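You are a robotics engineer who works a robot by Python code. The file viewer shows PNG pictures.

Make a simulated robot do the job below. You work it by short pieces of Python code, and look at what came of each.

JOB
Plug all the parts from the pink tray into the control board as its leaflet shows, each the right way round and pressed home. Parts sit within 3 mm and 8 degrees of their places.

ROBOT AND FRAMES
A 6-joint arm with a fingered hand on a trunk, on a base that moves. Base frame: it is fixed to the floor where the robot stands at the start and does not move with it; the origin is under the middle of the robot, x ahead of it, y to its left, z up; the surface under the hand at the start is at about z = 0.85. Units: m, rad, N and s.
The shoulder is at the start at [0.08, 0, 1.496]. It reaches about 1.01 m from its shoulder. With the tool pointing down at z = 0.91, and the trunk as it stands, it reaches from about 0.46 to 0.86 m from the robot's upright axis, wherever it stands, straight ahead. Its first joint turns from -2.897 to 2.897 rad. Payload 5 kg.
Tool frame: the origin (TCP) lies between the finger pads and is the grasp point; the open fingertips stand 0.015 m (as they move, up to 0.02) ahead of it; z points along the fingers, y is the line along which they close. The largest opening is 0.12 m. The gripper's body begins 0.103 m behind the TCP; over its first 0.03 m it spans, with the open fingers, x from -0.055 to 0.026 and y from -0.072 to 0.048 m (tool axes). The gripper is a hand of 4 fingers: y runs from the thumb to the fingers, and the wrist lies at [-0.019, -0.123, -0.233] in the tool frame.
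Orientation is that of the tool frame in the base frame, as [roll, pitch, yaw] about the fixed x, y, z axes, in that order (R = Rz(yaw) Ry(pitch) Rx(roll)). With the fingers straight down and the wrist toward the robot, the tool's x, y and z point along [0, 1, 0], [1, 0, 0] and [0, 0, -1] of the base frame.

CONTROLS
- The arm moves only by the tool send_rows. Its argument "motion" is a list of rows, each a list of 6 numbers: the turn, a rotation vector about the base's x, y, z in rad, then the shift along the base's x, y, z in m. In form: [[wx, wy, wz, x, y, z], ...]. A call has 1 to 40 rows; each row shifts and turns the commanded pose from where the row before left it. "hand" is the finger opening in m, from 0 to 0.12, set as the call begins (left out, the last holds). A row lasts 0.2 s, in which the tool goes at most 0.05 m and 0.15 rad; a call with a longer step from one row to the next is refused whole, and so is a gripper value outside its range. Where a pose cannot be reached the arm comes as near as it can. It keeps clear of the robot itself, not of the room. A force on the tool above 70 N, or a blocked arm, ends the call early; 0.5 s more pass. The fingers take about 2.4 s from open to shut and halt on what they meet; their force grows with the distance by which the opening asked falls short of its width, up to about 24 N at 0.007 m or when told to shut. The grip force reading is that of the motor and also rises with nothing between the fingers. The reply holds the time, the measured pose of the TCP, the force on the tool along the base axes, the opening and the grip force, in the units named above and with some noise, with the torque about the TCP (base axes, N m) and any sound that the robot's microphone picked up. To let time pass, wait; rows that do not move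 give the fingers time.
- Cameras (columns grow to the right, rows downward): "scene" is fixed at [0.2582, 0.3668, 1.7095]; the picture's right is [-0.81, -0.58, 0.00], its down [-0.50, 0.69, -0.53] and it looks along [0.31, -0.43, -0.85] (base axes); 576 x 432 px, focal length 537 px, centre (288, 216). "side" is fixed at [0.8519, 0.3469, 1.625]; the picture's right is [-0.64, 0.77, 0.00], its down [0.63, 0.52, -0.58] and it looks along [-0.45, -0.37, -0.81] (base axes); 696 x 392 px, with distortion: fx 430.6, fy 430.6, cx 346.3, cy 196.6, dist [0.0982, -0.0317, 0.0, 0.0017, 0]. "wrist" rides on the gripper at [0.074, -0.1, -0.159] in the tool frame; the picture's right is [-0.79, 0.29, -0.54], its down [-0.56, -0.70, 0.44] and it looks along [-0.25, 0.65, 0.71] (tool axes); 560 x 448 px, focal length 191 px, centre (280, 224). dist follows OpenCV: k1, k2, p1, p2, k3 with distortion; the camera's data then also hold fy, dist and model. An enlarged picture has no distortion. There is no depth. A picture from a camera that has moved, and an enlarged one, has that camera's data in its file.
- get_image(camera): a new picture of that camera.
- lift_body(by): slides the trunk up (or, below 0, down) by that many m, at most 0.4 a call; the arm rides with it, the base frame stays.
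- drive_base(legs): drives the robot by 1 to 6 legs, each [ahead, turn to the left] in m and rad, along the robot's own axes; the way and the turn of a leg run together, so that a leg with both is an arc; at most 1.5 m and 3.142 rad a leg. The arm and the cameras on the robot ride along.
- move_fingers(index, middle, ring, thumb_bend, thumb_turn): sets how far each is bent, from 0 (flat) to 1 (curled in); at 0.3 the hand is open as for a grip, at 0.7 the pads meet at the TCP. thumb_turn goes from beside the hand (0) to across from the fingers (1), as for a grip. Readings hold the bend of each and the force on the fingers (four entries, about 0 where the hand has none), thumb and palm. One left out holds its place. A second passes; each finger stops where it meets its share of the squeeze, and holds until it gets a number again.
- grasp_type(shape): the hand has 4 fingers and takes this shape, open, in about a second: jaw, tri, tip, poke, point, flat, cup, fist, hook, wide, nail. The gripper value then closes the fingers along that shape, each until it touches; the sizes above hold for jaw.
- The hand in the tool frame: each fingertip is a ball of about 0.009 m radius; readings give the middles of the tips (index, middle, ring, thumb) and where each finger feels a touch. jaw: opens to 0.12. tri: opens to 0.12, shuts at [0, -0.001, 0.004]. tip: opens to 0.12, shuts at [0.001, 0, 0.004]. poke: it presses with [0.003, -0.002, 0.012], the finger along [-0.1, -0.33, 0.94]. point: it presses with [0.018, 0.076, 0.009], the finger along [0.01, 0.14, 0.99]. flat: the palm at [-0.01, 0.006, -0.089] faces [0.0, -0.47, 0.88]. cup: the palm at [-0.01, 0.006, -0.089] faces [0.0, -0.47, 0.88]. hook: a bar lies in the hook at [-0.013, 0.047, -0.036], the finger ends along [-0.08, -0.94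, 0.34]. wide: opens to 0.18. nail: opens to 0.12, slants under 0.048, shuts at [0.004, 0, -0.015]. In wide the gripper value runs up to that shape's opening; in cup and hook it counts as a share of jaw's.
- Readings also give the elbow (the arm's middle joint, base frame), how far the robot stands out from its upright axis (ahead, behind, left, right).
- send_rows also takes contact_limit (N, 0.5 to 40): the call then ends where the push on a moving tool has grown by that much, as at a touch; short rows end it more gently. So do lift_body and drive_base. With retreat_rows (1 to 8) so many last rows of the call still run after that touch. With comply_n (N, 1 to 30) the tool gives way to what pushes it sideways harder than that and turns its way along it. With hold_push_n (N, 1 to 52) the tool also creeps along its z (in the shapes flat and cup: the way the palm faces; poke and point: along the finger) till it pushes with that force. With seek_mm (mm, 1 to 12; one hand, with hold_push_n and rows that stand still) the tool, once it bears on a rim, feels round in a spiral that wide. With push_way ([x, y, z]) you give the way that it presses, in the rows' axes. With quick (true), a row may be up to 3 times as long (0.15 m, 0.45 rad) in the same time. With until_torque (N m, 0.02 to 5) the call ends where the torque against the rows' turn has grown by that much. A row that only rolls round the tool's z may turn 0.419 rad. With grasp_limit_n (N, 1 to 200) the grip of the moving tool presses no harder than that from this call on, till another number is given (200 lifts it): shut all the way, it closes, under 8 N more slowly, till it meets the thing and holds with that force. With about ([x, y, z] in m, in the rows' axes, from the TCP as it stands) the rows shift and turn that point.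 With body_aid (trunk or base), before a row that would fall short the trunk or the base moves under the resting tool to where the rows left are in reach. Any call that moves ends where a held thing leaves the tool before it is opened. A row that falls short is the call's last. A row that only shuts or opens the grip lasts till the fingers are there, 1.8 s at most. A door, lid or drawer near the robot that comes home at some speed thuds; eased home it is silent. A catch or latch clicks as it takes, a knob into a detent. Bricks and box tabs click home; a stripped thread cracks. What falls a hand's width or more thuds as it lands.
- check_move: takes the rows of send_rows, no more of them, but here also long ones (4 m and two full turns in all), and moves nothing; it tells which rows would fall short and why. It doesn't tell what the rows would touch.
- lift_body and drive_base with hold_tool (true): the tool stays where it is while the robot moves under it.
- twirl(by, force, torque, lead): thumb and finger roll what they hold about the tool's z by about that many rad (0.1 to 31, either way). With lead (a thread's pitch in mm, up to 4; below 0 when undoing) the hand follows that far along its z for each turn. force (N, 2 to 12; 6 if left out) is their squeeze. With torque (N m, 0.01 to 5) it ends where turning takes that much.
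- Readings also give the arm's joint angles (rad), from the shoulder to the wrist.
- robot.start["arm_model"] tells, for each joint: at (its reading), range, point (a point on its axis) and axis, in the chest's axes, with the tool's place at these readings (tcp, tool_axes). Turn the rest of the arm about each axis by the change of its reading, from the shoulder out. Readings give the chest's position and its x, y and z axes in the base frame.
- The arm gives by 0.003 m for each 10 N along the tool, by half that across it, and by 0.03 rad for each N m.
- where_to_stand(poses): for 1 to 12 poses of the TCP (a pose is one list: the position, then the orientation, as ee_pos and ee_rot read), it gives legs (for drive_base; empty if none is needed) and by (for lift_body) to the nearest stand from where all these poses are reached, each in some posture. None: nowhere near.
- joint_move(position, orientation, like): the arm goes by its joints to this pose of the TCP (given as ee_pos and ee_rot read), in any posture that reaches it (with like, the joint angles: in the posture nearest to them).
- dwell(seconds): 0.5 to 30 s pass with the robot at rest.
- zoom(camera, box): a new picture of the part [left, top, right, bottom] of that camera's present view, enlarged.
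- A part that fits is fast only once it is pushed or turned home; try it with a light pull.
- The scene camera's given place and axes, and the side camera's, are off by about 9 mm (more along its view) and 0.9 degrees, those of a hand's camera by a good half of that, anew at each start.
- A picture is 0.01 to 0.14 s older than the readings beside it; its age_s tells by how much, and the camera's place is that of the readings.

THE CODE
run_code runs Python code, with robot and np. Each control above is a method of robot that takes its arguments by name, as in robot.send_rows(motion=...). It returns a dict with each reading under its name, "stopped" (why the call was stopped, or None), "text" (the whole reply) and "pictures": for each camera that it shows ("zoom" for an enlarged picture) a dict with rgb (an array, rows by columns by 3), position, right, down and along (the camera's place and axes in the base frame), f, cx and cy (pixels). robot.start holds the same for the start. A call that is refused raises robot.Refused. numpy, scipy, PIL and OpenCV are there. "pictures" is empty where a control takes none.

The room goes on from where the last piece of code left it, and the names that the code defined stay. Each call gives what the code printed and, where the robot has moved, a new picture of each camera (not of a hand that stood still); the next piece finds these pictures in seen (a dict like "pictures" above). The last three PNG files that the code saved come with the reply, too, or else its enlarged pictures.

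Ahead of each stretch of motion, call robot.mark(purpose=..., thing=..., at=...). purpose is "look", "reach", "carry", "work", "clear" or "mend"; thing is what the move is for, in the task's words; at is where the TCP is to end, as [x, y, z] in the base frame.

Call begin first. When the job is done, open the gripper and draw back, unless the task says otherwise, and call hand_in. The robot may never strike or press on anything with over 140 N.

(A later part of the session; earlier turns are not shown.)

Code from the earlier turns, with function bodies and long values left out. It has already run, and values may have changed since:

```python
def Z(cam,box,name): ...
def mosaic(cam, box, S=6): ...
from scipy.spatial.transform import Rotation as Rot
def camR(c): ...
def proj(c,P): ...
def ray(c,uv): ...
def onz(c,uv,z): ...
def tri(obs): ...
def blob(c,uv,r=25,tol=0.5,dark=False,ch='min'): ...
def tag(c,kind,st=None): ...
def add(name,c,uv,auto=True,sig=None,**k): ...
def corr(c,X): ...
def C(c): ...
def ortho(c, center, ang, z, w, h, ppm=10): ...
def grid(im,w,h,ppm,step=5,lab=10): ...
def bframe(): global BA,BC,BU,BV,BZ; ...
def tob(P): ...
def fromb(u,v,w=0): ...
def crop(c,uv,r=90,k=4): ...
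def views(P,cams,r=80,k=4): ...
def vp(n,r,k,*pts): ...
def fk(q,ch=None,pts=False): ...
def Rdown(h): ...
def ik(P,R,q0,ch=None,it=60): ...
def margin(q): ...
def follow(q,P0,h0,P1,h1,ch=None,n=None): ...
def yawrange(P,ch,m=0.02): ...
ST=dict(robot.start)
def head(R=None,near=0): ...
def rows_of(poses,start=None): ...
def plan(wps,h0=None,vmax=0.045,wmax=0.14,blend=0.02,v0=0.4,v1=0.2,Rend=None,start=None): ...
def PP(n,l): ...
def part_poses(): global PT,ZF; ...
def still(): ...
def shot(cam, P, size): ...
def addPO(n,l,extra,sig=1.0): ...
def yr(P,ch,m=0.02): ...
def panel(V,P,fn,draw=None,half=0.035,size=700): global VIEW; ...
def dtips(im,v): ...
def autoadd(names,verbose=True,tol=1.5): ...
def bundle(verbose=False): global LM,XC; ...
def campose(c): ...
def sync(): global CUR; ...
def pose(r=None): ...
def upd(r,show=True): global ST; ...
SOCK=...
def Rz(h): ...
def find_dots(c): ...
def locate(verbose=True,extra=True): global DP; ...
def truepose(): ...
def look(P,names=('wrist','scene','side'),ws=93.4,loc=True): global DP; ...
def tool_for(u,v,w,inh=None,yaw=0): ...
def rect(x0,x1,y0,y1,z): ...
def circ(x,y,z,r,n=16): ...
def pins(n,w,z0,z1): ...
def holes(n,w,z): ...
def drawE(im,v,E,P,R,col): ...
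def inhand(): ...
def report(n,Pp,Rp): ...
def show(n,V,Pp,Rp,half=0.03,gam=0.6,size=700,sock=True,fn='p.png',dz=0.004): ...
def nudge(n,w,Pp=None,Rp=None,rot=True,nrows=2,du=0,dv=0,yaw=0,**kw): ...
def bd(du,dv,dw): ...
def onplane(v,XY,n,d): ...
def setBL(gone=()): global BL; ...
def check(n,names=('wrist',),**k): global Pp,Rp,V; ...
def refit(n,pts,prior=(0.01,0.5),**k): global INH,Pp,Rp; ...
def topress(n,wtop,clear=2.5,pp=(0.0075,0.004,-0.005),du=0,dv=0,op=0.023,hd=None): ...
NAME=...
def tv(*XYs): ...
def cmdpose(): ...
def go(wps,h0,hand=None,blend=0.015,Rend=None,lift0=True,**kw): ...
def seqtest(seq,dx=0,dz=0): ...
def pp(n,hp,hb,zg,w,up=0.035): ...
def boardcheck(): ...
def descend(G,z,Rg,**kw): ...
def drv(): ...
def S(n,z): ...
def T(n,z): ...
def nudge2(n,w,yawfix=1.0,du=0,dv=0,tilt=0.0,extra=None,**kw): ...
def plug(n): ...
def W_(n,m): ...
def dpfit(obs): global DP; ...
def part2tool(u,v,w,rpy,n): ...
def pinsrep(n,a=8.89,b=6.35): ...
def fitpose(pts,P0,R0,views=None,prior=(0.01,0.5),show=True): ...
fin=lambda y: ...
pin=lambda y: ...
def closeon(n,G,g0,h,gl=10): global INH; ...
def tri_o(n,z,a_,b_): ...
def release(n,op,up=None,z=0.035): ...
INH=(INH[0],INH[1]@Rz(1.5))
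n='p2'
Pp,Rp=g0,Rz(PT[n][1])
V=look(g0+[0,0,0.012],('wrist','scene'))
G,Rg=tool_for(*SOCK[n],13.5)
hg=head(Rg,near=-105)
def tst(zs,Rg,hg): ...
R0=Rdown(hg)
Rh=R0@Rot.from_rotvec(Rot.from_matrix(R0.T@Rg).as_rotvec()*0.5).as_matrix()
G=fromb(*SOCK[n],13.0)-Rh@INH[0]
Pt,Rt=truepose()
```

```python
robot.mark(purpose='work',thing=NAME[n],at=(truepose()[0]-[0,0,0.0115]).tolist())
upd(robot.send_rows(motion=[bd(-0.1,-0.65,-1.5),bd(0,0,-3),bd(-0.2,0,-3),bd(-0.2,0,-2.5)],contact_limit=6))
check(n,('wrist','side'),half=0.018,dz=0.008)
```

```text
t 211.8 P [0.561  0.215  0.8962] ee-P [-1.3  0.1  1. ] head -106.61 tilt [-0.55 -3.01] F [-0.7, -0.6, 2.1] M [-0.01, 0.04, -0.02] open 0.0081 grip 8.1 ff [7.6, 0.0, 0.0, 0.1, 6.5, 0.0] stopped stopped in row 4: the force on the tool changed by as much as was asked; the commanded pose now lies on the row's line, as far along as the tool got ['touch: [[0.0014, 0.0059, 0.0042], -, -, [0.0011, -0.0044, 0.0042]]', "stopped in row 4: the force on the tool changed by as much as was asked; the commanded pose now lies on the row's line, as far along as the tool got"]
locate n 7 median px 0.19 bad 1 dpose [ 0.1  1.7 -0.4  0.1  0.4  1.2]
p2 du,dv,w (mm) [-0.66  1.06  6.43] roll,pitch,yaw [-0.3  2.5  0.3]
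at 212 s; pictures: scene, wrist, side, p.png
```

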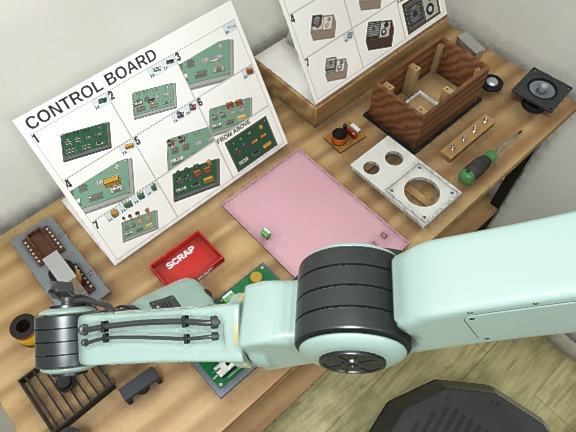

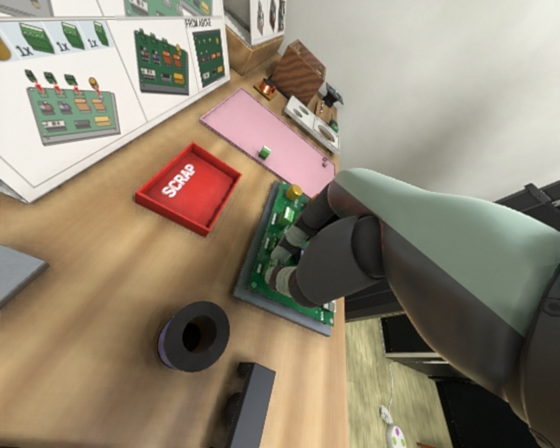

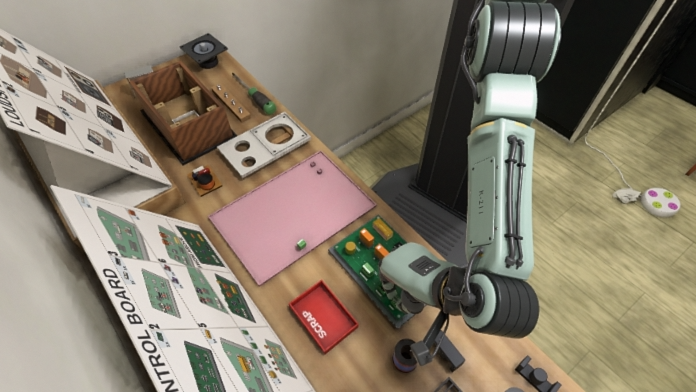

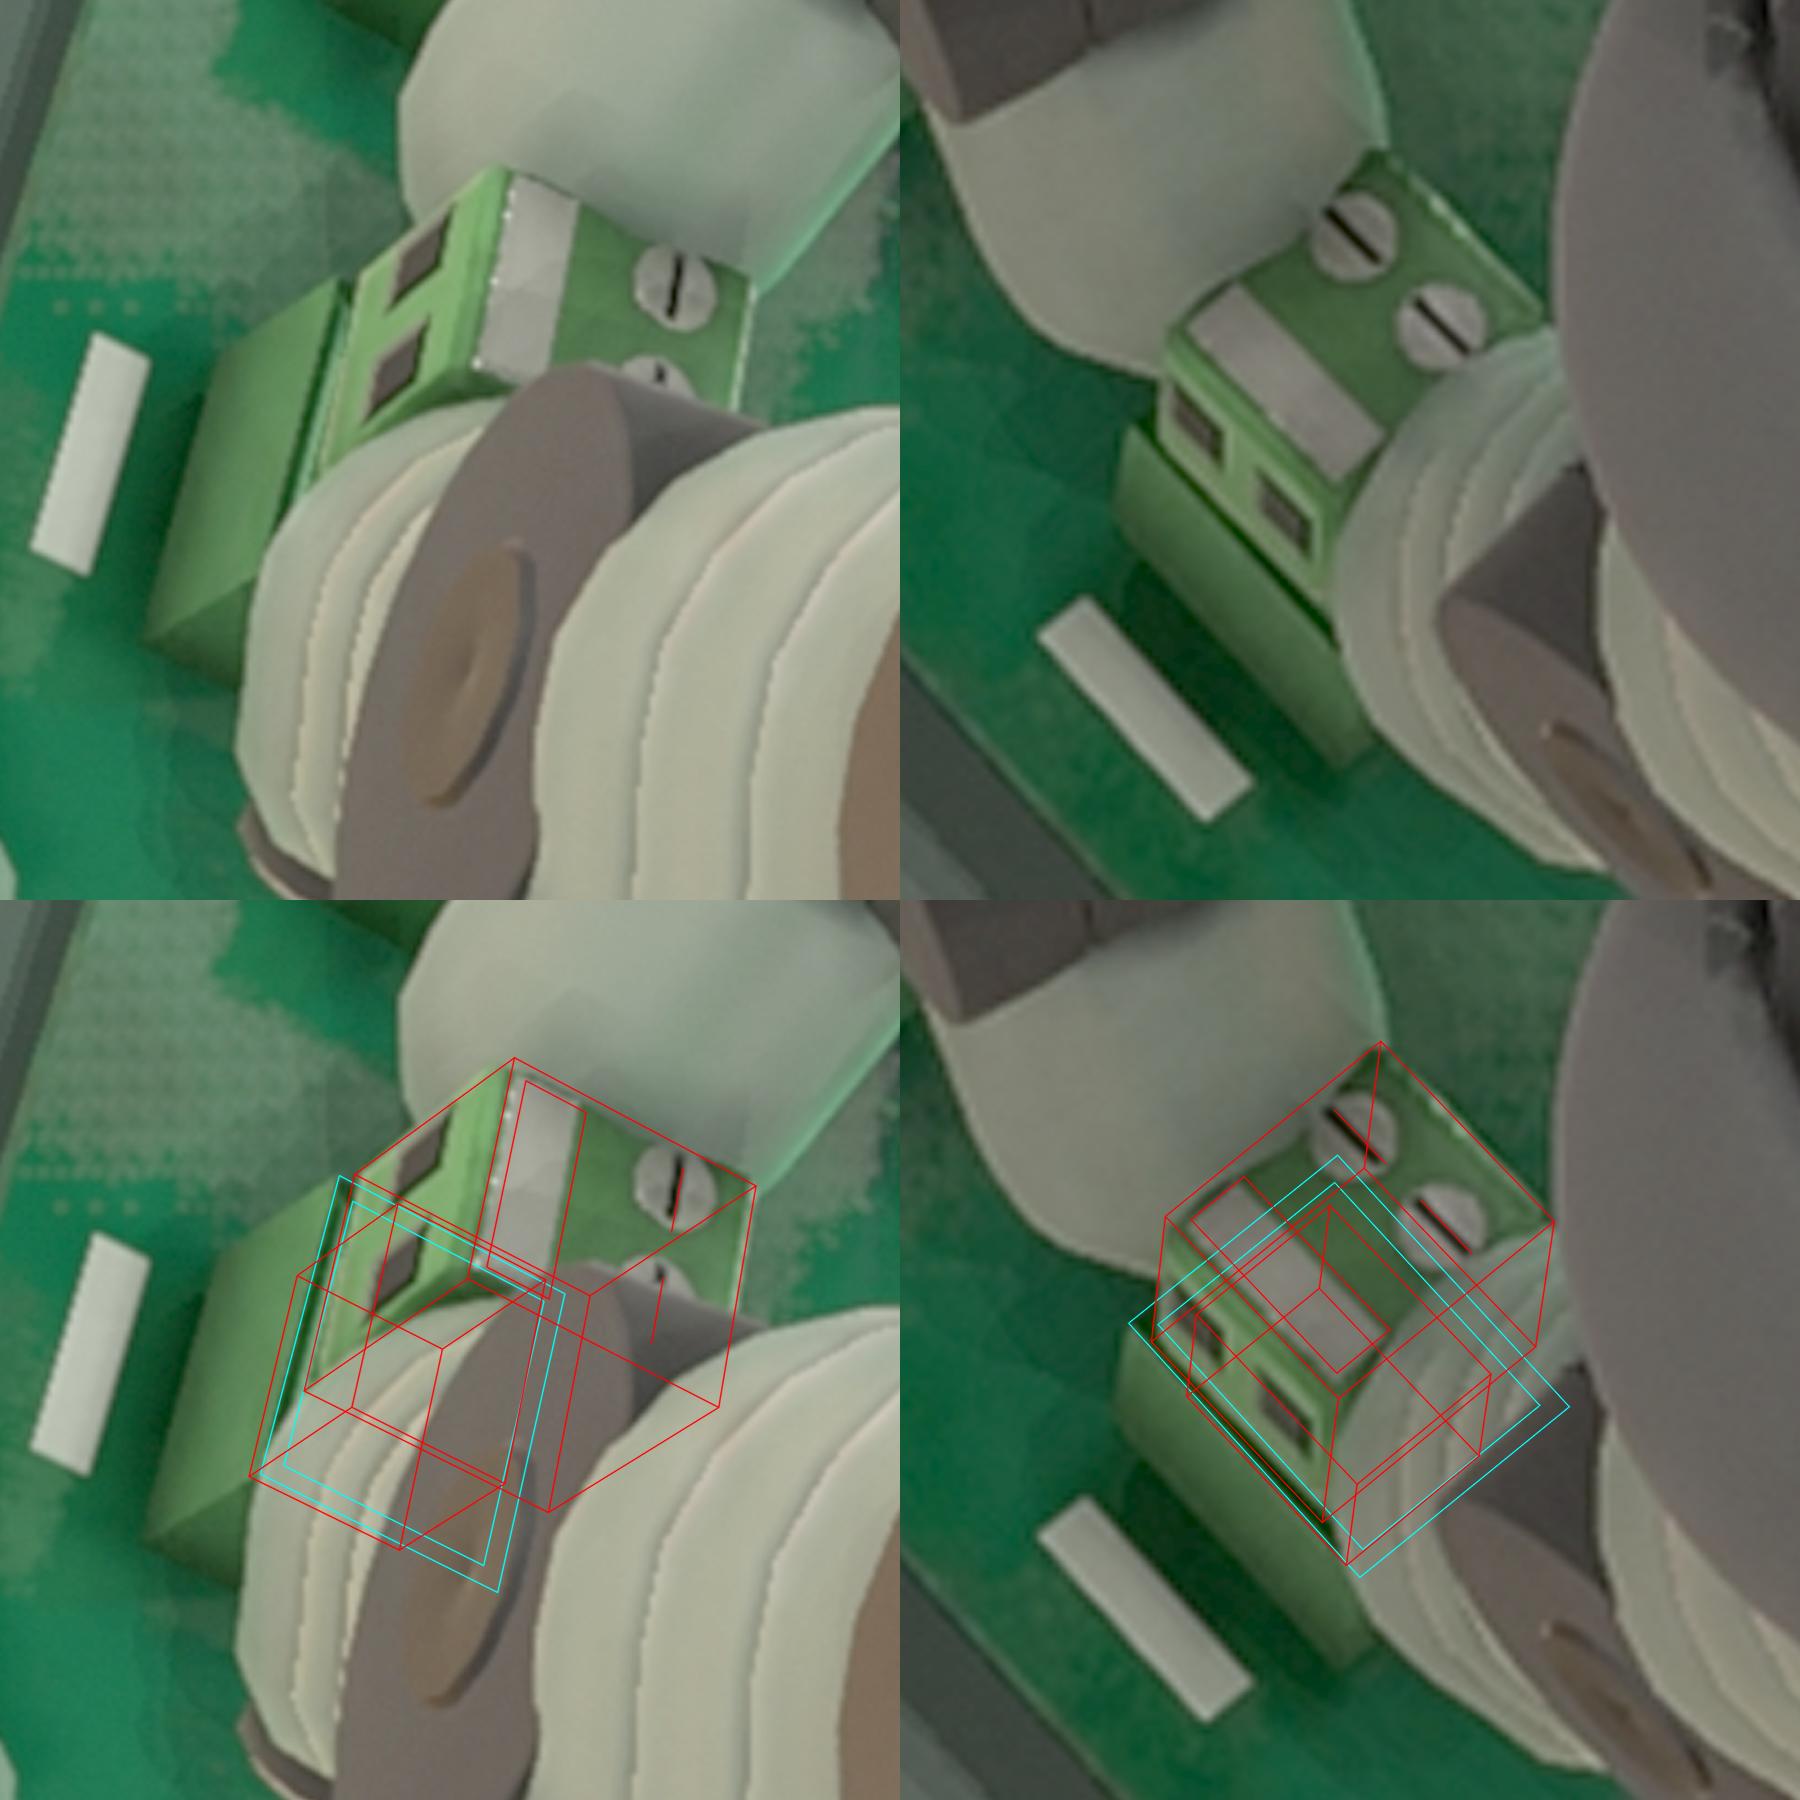

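```python
rows=[bd(0,-1.0,-1.0),bd(0,-0.2,-3),bd(0,0,-3),bd(0,0,-2.5),bd(0,0,-2.0),bd(0,0,-1.0)]
print(robot.check_move(motion=rows)['text'].split('\n')[0])
upd(robot.send_rows(motion=rows,contact_limit=17,grasp_limit_n=17,hand=0.0))
check(n,('wrist','side'),half=0.018,dz=0.010)
```

```text
would fall short: row 6 (row 6: the arm is stretched; short by 0.003 m and 0.0 rad; the last pose is in reach with the trunk moved by -0.05 m; with body_aid the robot looks for a place from which the rows are in reach)
t 213.4 P [0.5589 0.2163 0.8899] ee-P [0.6 0.  0.8] head -106.58 tilt [-0.25 -3.07] F [-0.8, 0.9, 12.1] M [-0.02, 0.0, -0.02] open 0.0081 grip 17.4 ff [16.1, 0.0, 0.1, 0.0, 16.7, 0.0] stopped None ['touch: [[0.0037, 0.0056, 0.0033], -, -, [0.001, -0.0036, 0.0033]]', 'out of reach, approached as far as the arm can: row 6 (row 6: the arm is stretched; short by 0.003 m and 0.0 rad)', 'heard: snap']
locate n 7 median px 0.16 bad 1 dpose [ 1.8  0.2  0.3  0.5 -0.2  0.9]
p2 du,dv,w (mm) [-1.02 -0.67 -0.16] roll,pitch,yaw [0.1 2.6 0.4]
at 213 s; pictures: scene, wrist, side, p.png
```

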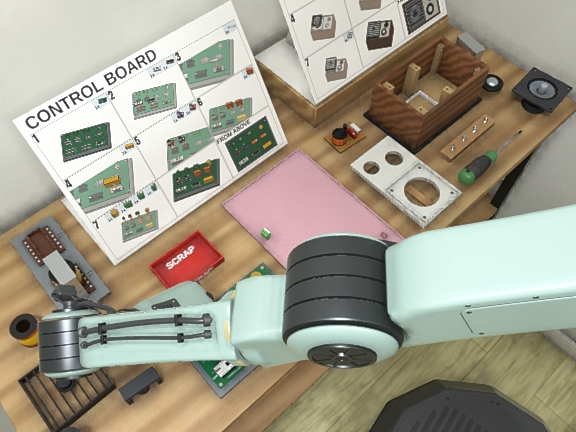

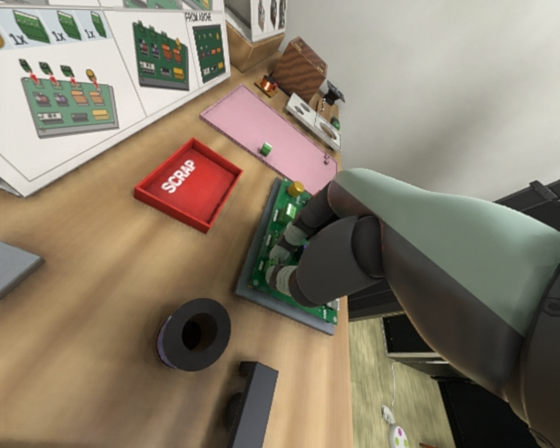

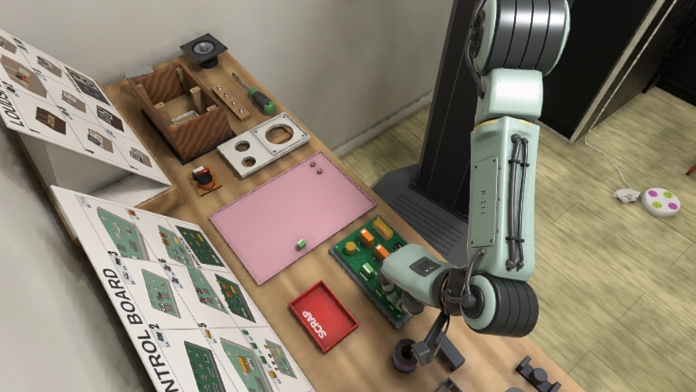

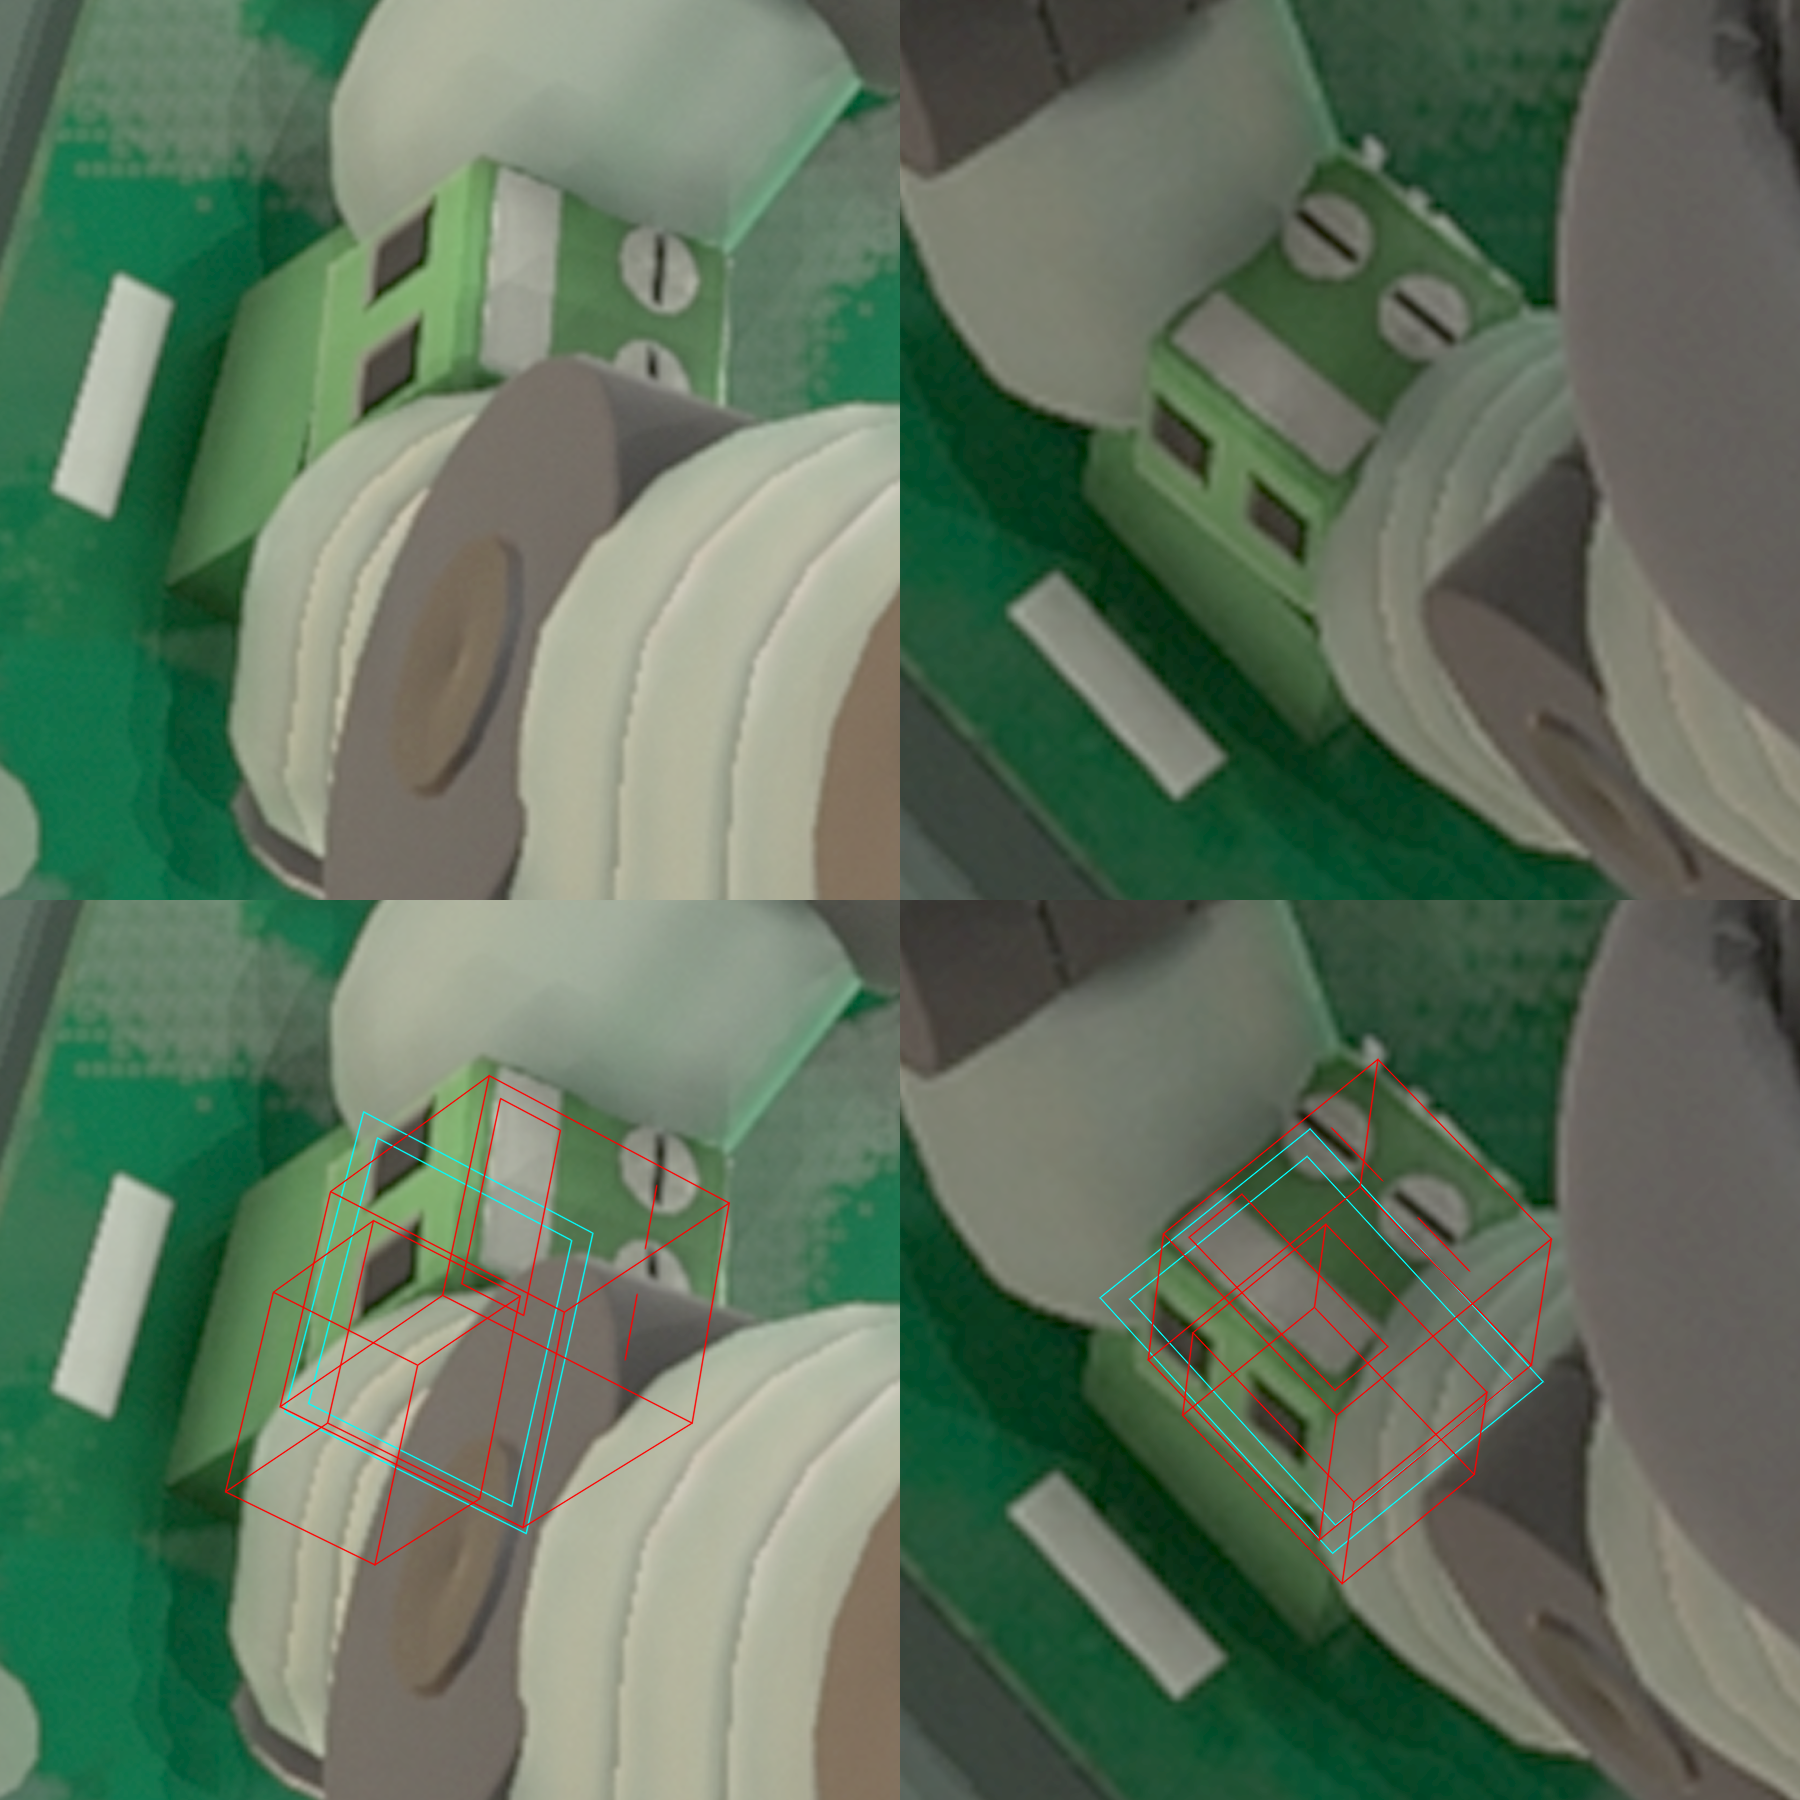

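```python
z=20.2
pts=[((2.54,-2.35,z),(660,269)),((4.28,5.25,20.1),(497,167)),((4.28,2.35,20.1),(560,193)),((-4.28,5.25,20.1),(481,364)),((-4.28,2.35,20.1),(4.28,2.35,20.1),(549,360)),
((2.54,-2.35,z),(1327,236)),((-2.54,-2.35,z),(1424,318)),((4.28,2.35,20.1),(1222,292)),((4.28,5.25,20.1),(1171,341)),((-4.28,5.25,20.1),(1331,476)),((-4.28,2.35,20.1),(1380,428)),
((4.9,5.9,8.3),(329,264)),((4.9,5.9,8.3),(1137,466)),((4.9,5.9,8.3),(-4.9,5.9,8.3),(1300,602)),((4.9,5.9,8.3),(-4.9,5.9,8.3),(310,440))]
refit(n,pts,half=0.018,dz=0.010)
```

```text
fit P [0.5617 0.2147 0.8732] rpy [ -0.    2.8 -94.5] res [-2, 0, 2, 1, 1, -1, 1, -1, 1, -1, 2, -1, 1, -5, -1, -1, -1, 3, 1, 1, 0, 1, 3, -1, -1, -1, 1]
p2 du,dv,w (mm) [-0.58  0.09  1.89] roll,pitch,yaw [-0.   2.8  7.1]
INH [ 2.4096 -0.1738 17.6337]
at 213 s; pictures: p.png
```

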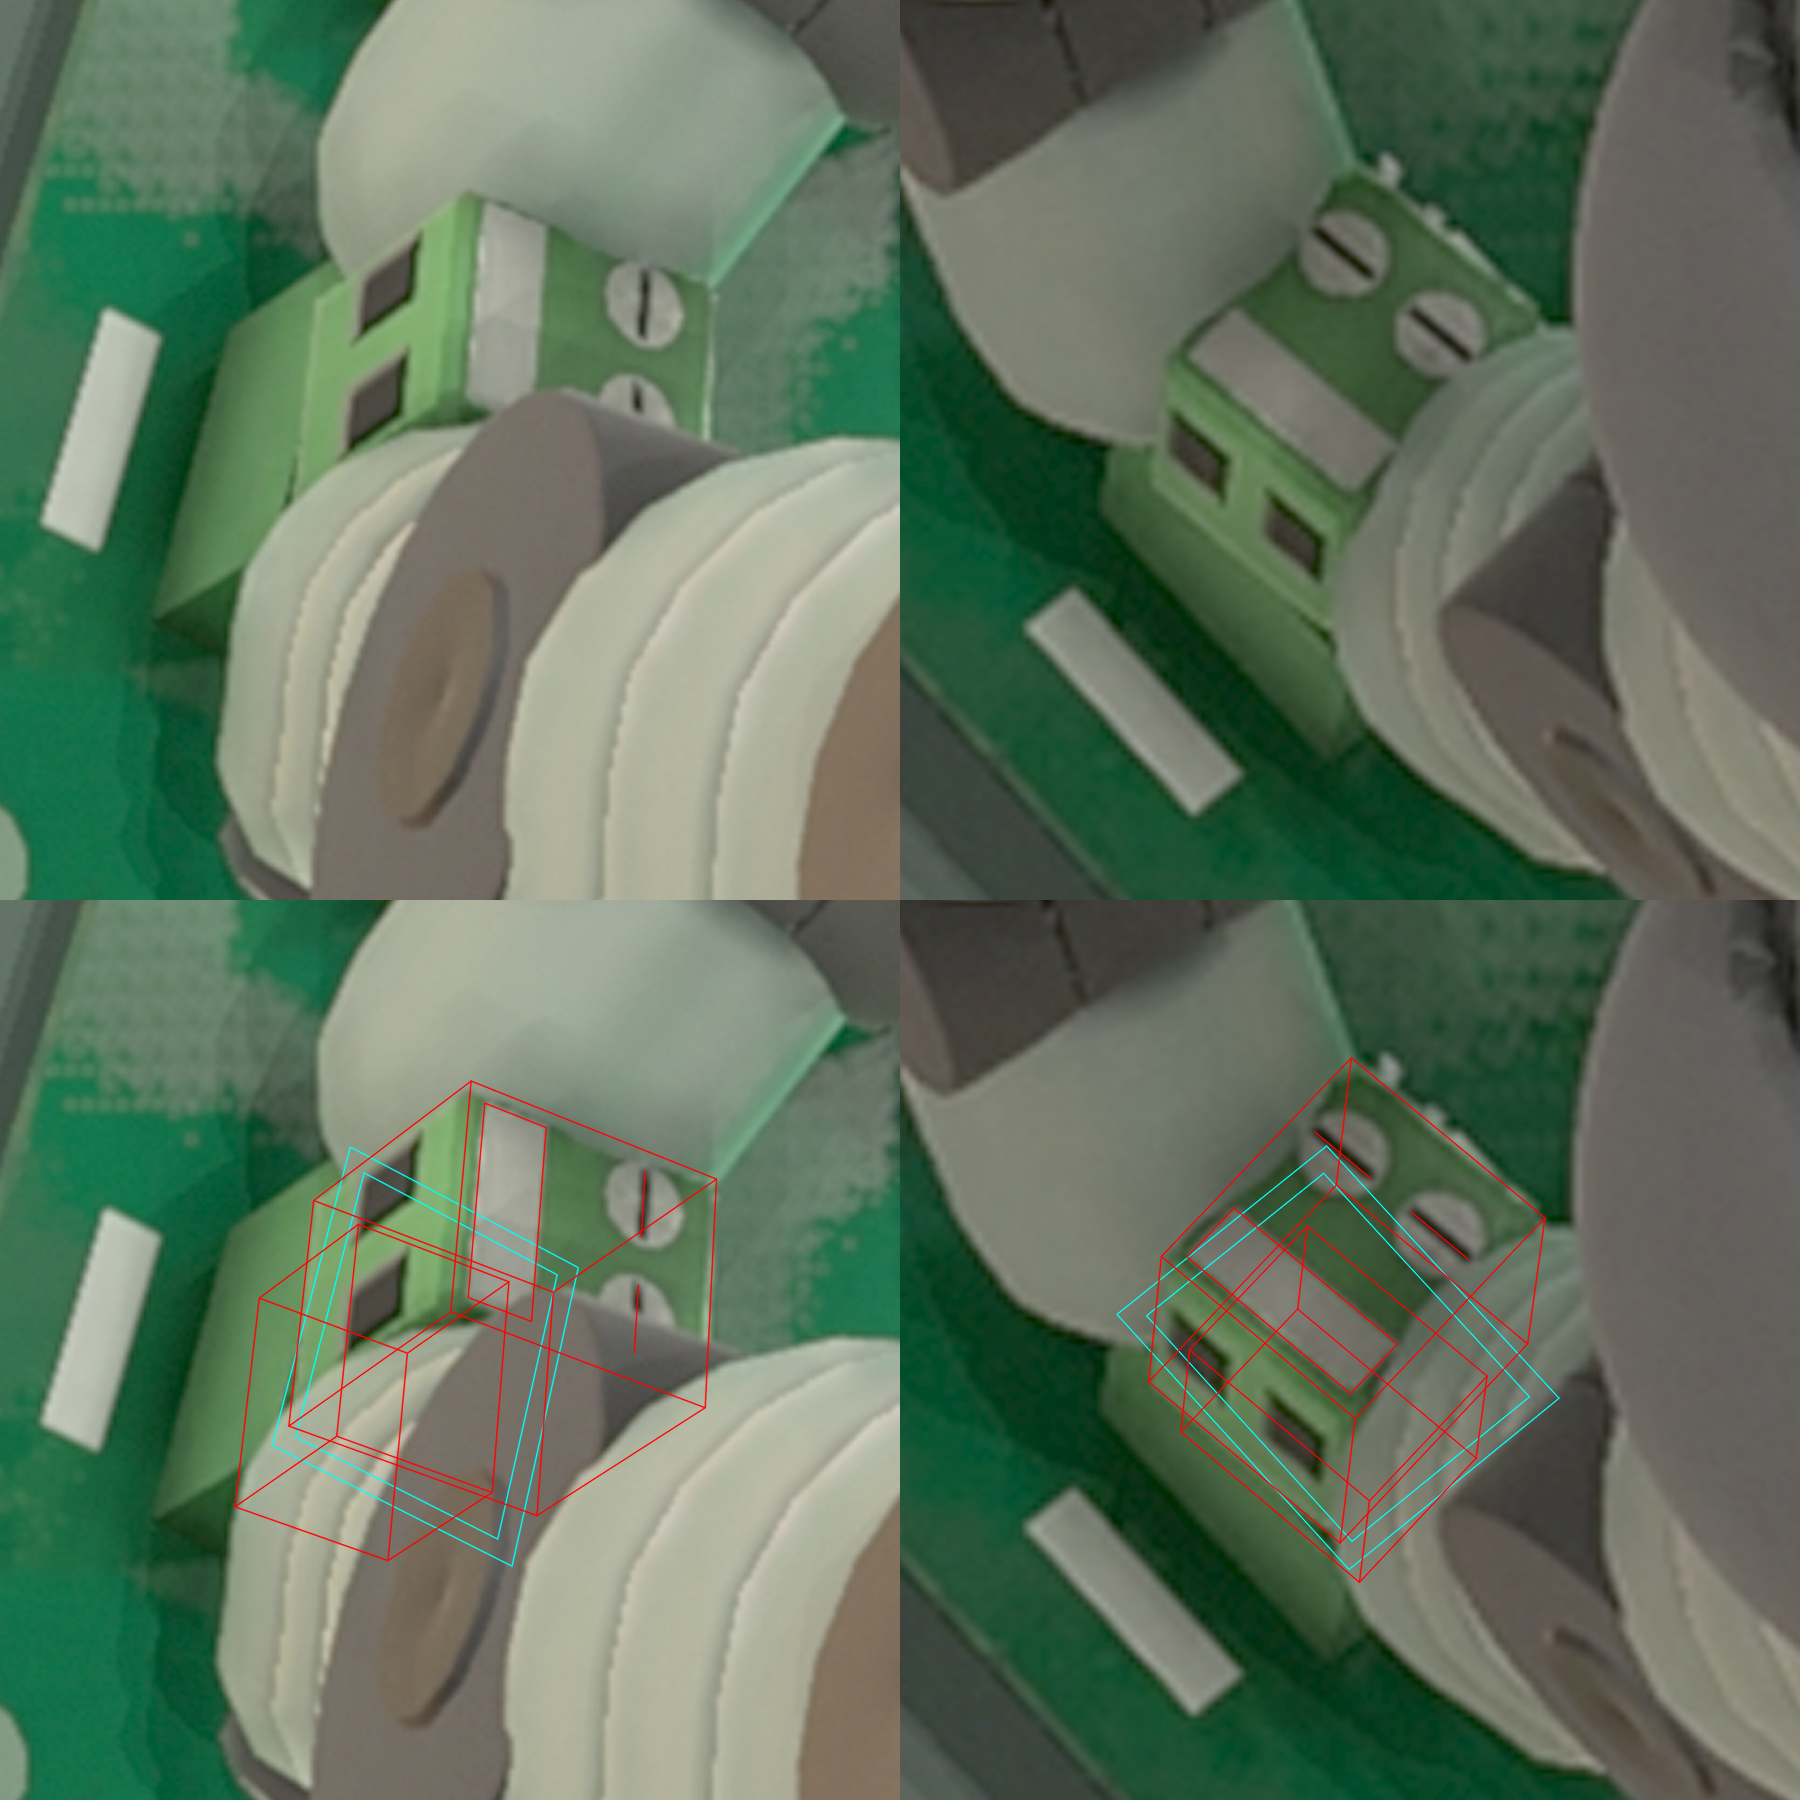

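```python
P2,R2,V2=Pp.copy(),Rp.copy(),V
V4=look(fromb(*SOCK['p4'],14),('wrist','side'));show('p4',V4,fromb(*SOCK['p4'],2),Rz(np.degrees(BA)),half=0.02,size=900,dz=0.012)
print(ST['joint angles'],ST['joints allow a turn about the tool\'s z of'])
```

```text
locate n 7 median px 0.17 bad 1 dpose [ 1.9  0.3  0.2  0.5 -0.2  0.9]
[-0.569, 0.956, 0.0, 0.209, -0.445, -1.712, 2.494] [0.0, 0.0]
at 213 s; pictures: p.png
```

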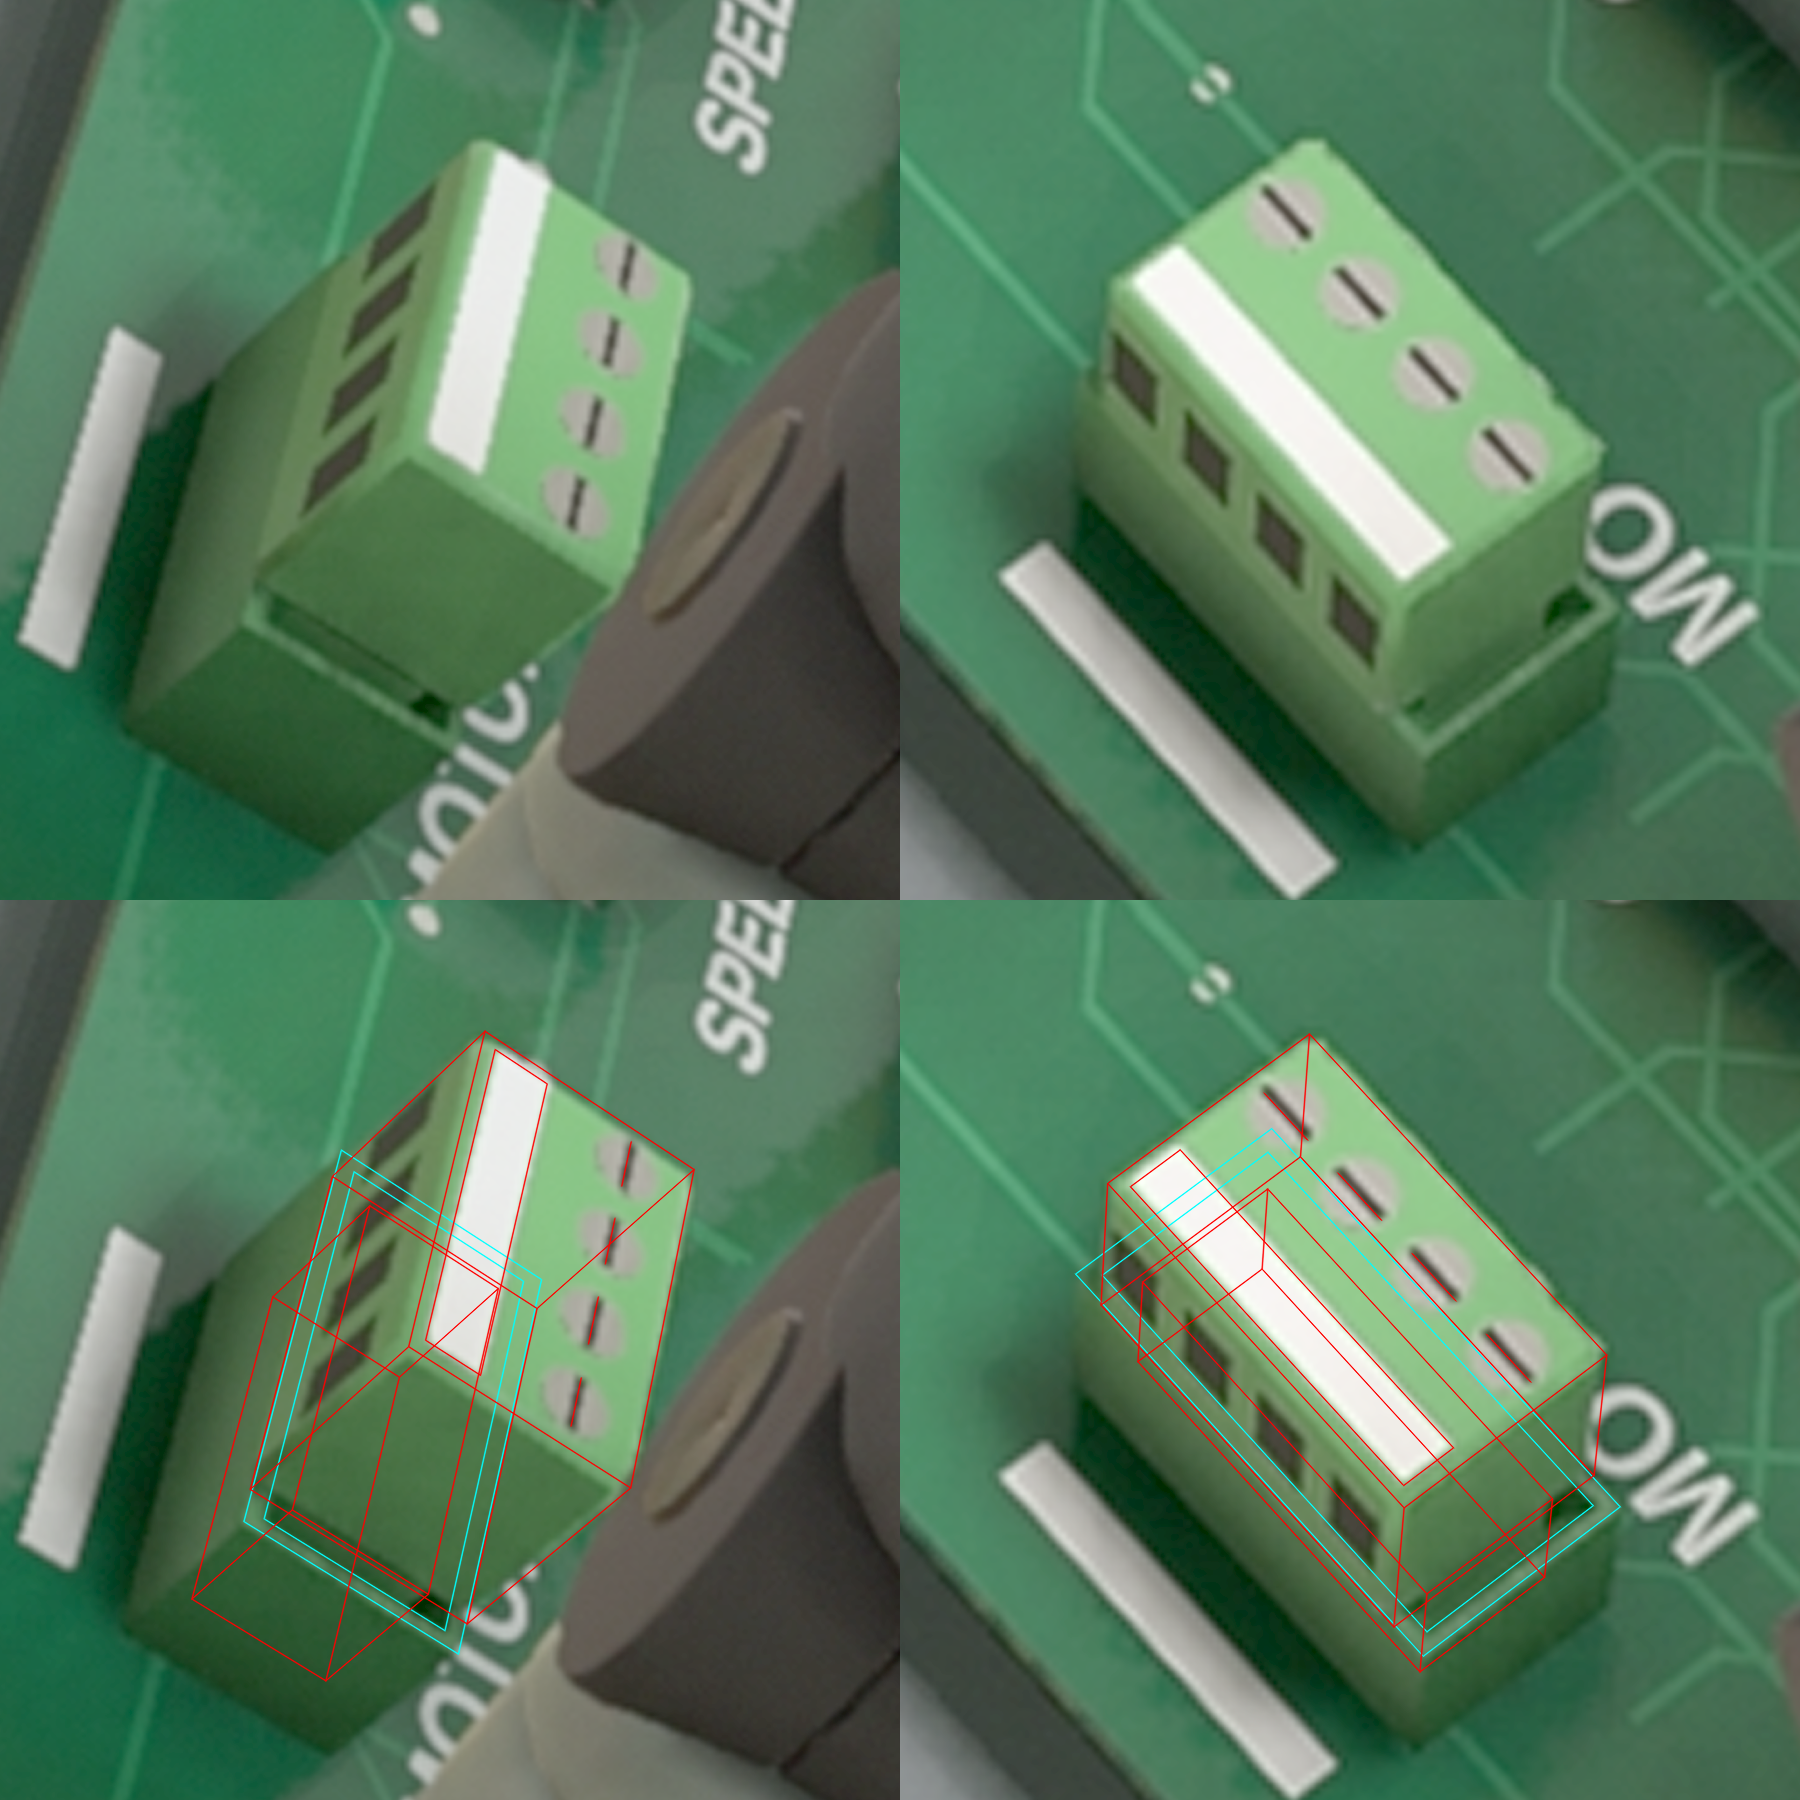

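```python
release('p2',0.017)
V=look(fromb(*SOCK['p2'],14),('wrist','side'));show('p2',V,fromb(*SOCK['p2'],2),Rz(np.degrees(BA)),half=0.018,size=900,dz=0.012);print(tob(truepose()[0]))
```

```text
t 214.5 P [0.5581 0.2141 0.8917] ee-P [-2.   0.2  0.3] head -106.57 tilt [-0.47 -2.89] F [-0.1, -0.3, 0.8] M [0.01, 0.01, 0.0] open 0.0164 grip 0.0 ff [0.1, 0.0, 0.1, 0.1, 0.0, 0.0] stopped None []
locate n 4 median px 0.07 bad 0 dpose [-0.8  1.4 -0.2  0.1  0.8  0.9]
[-70.1087  40.5939  21.3328]
at 214 s; pictures: scene, wrist, side, p.png
```

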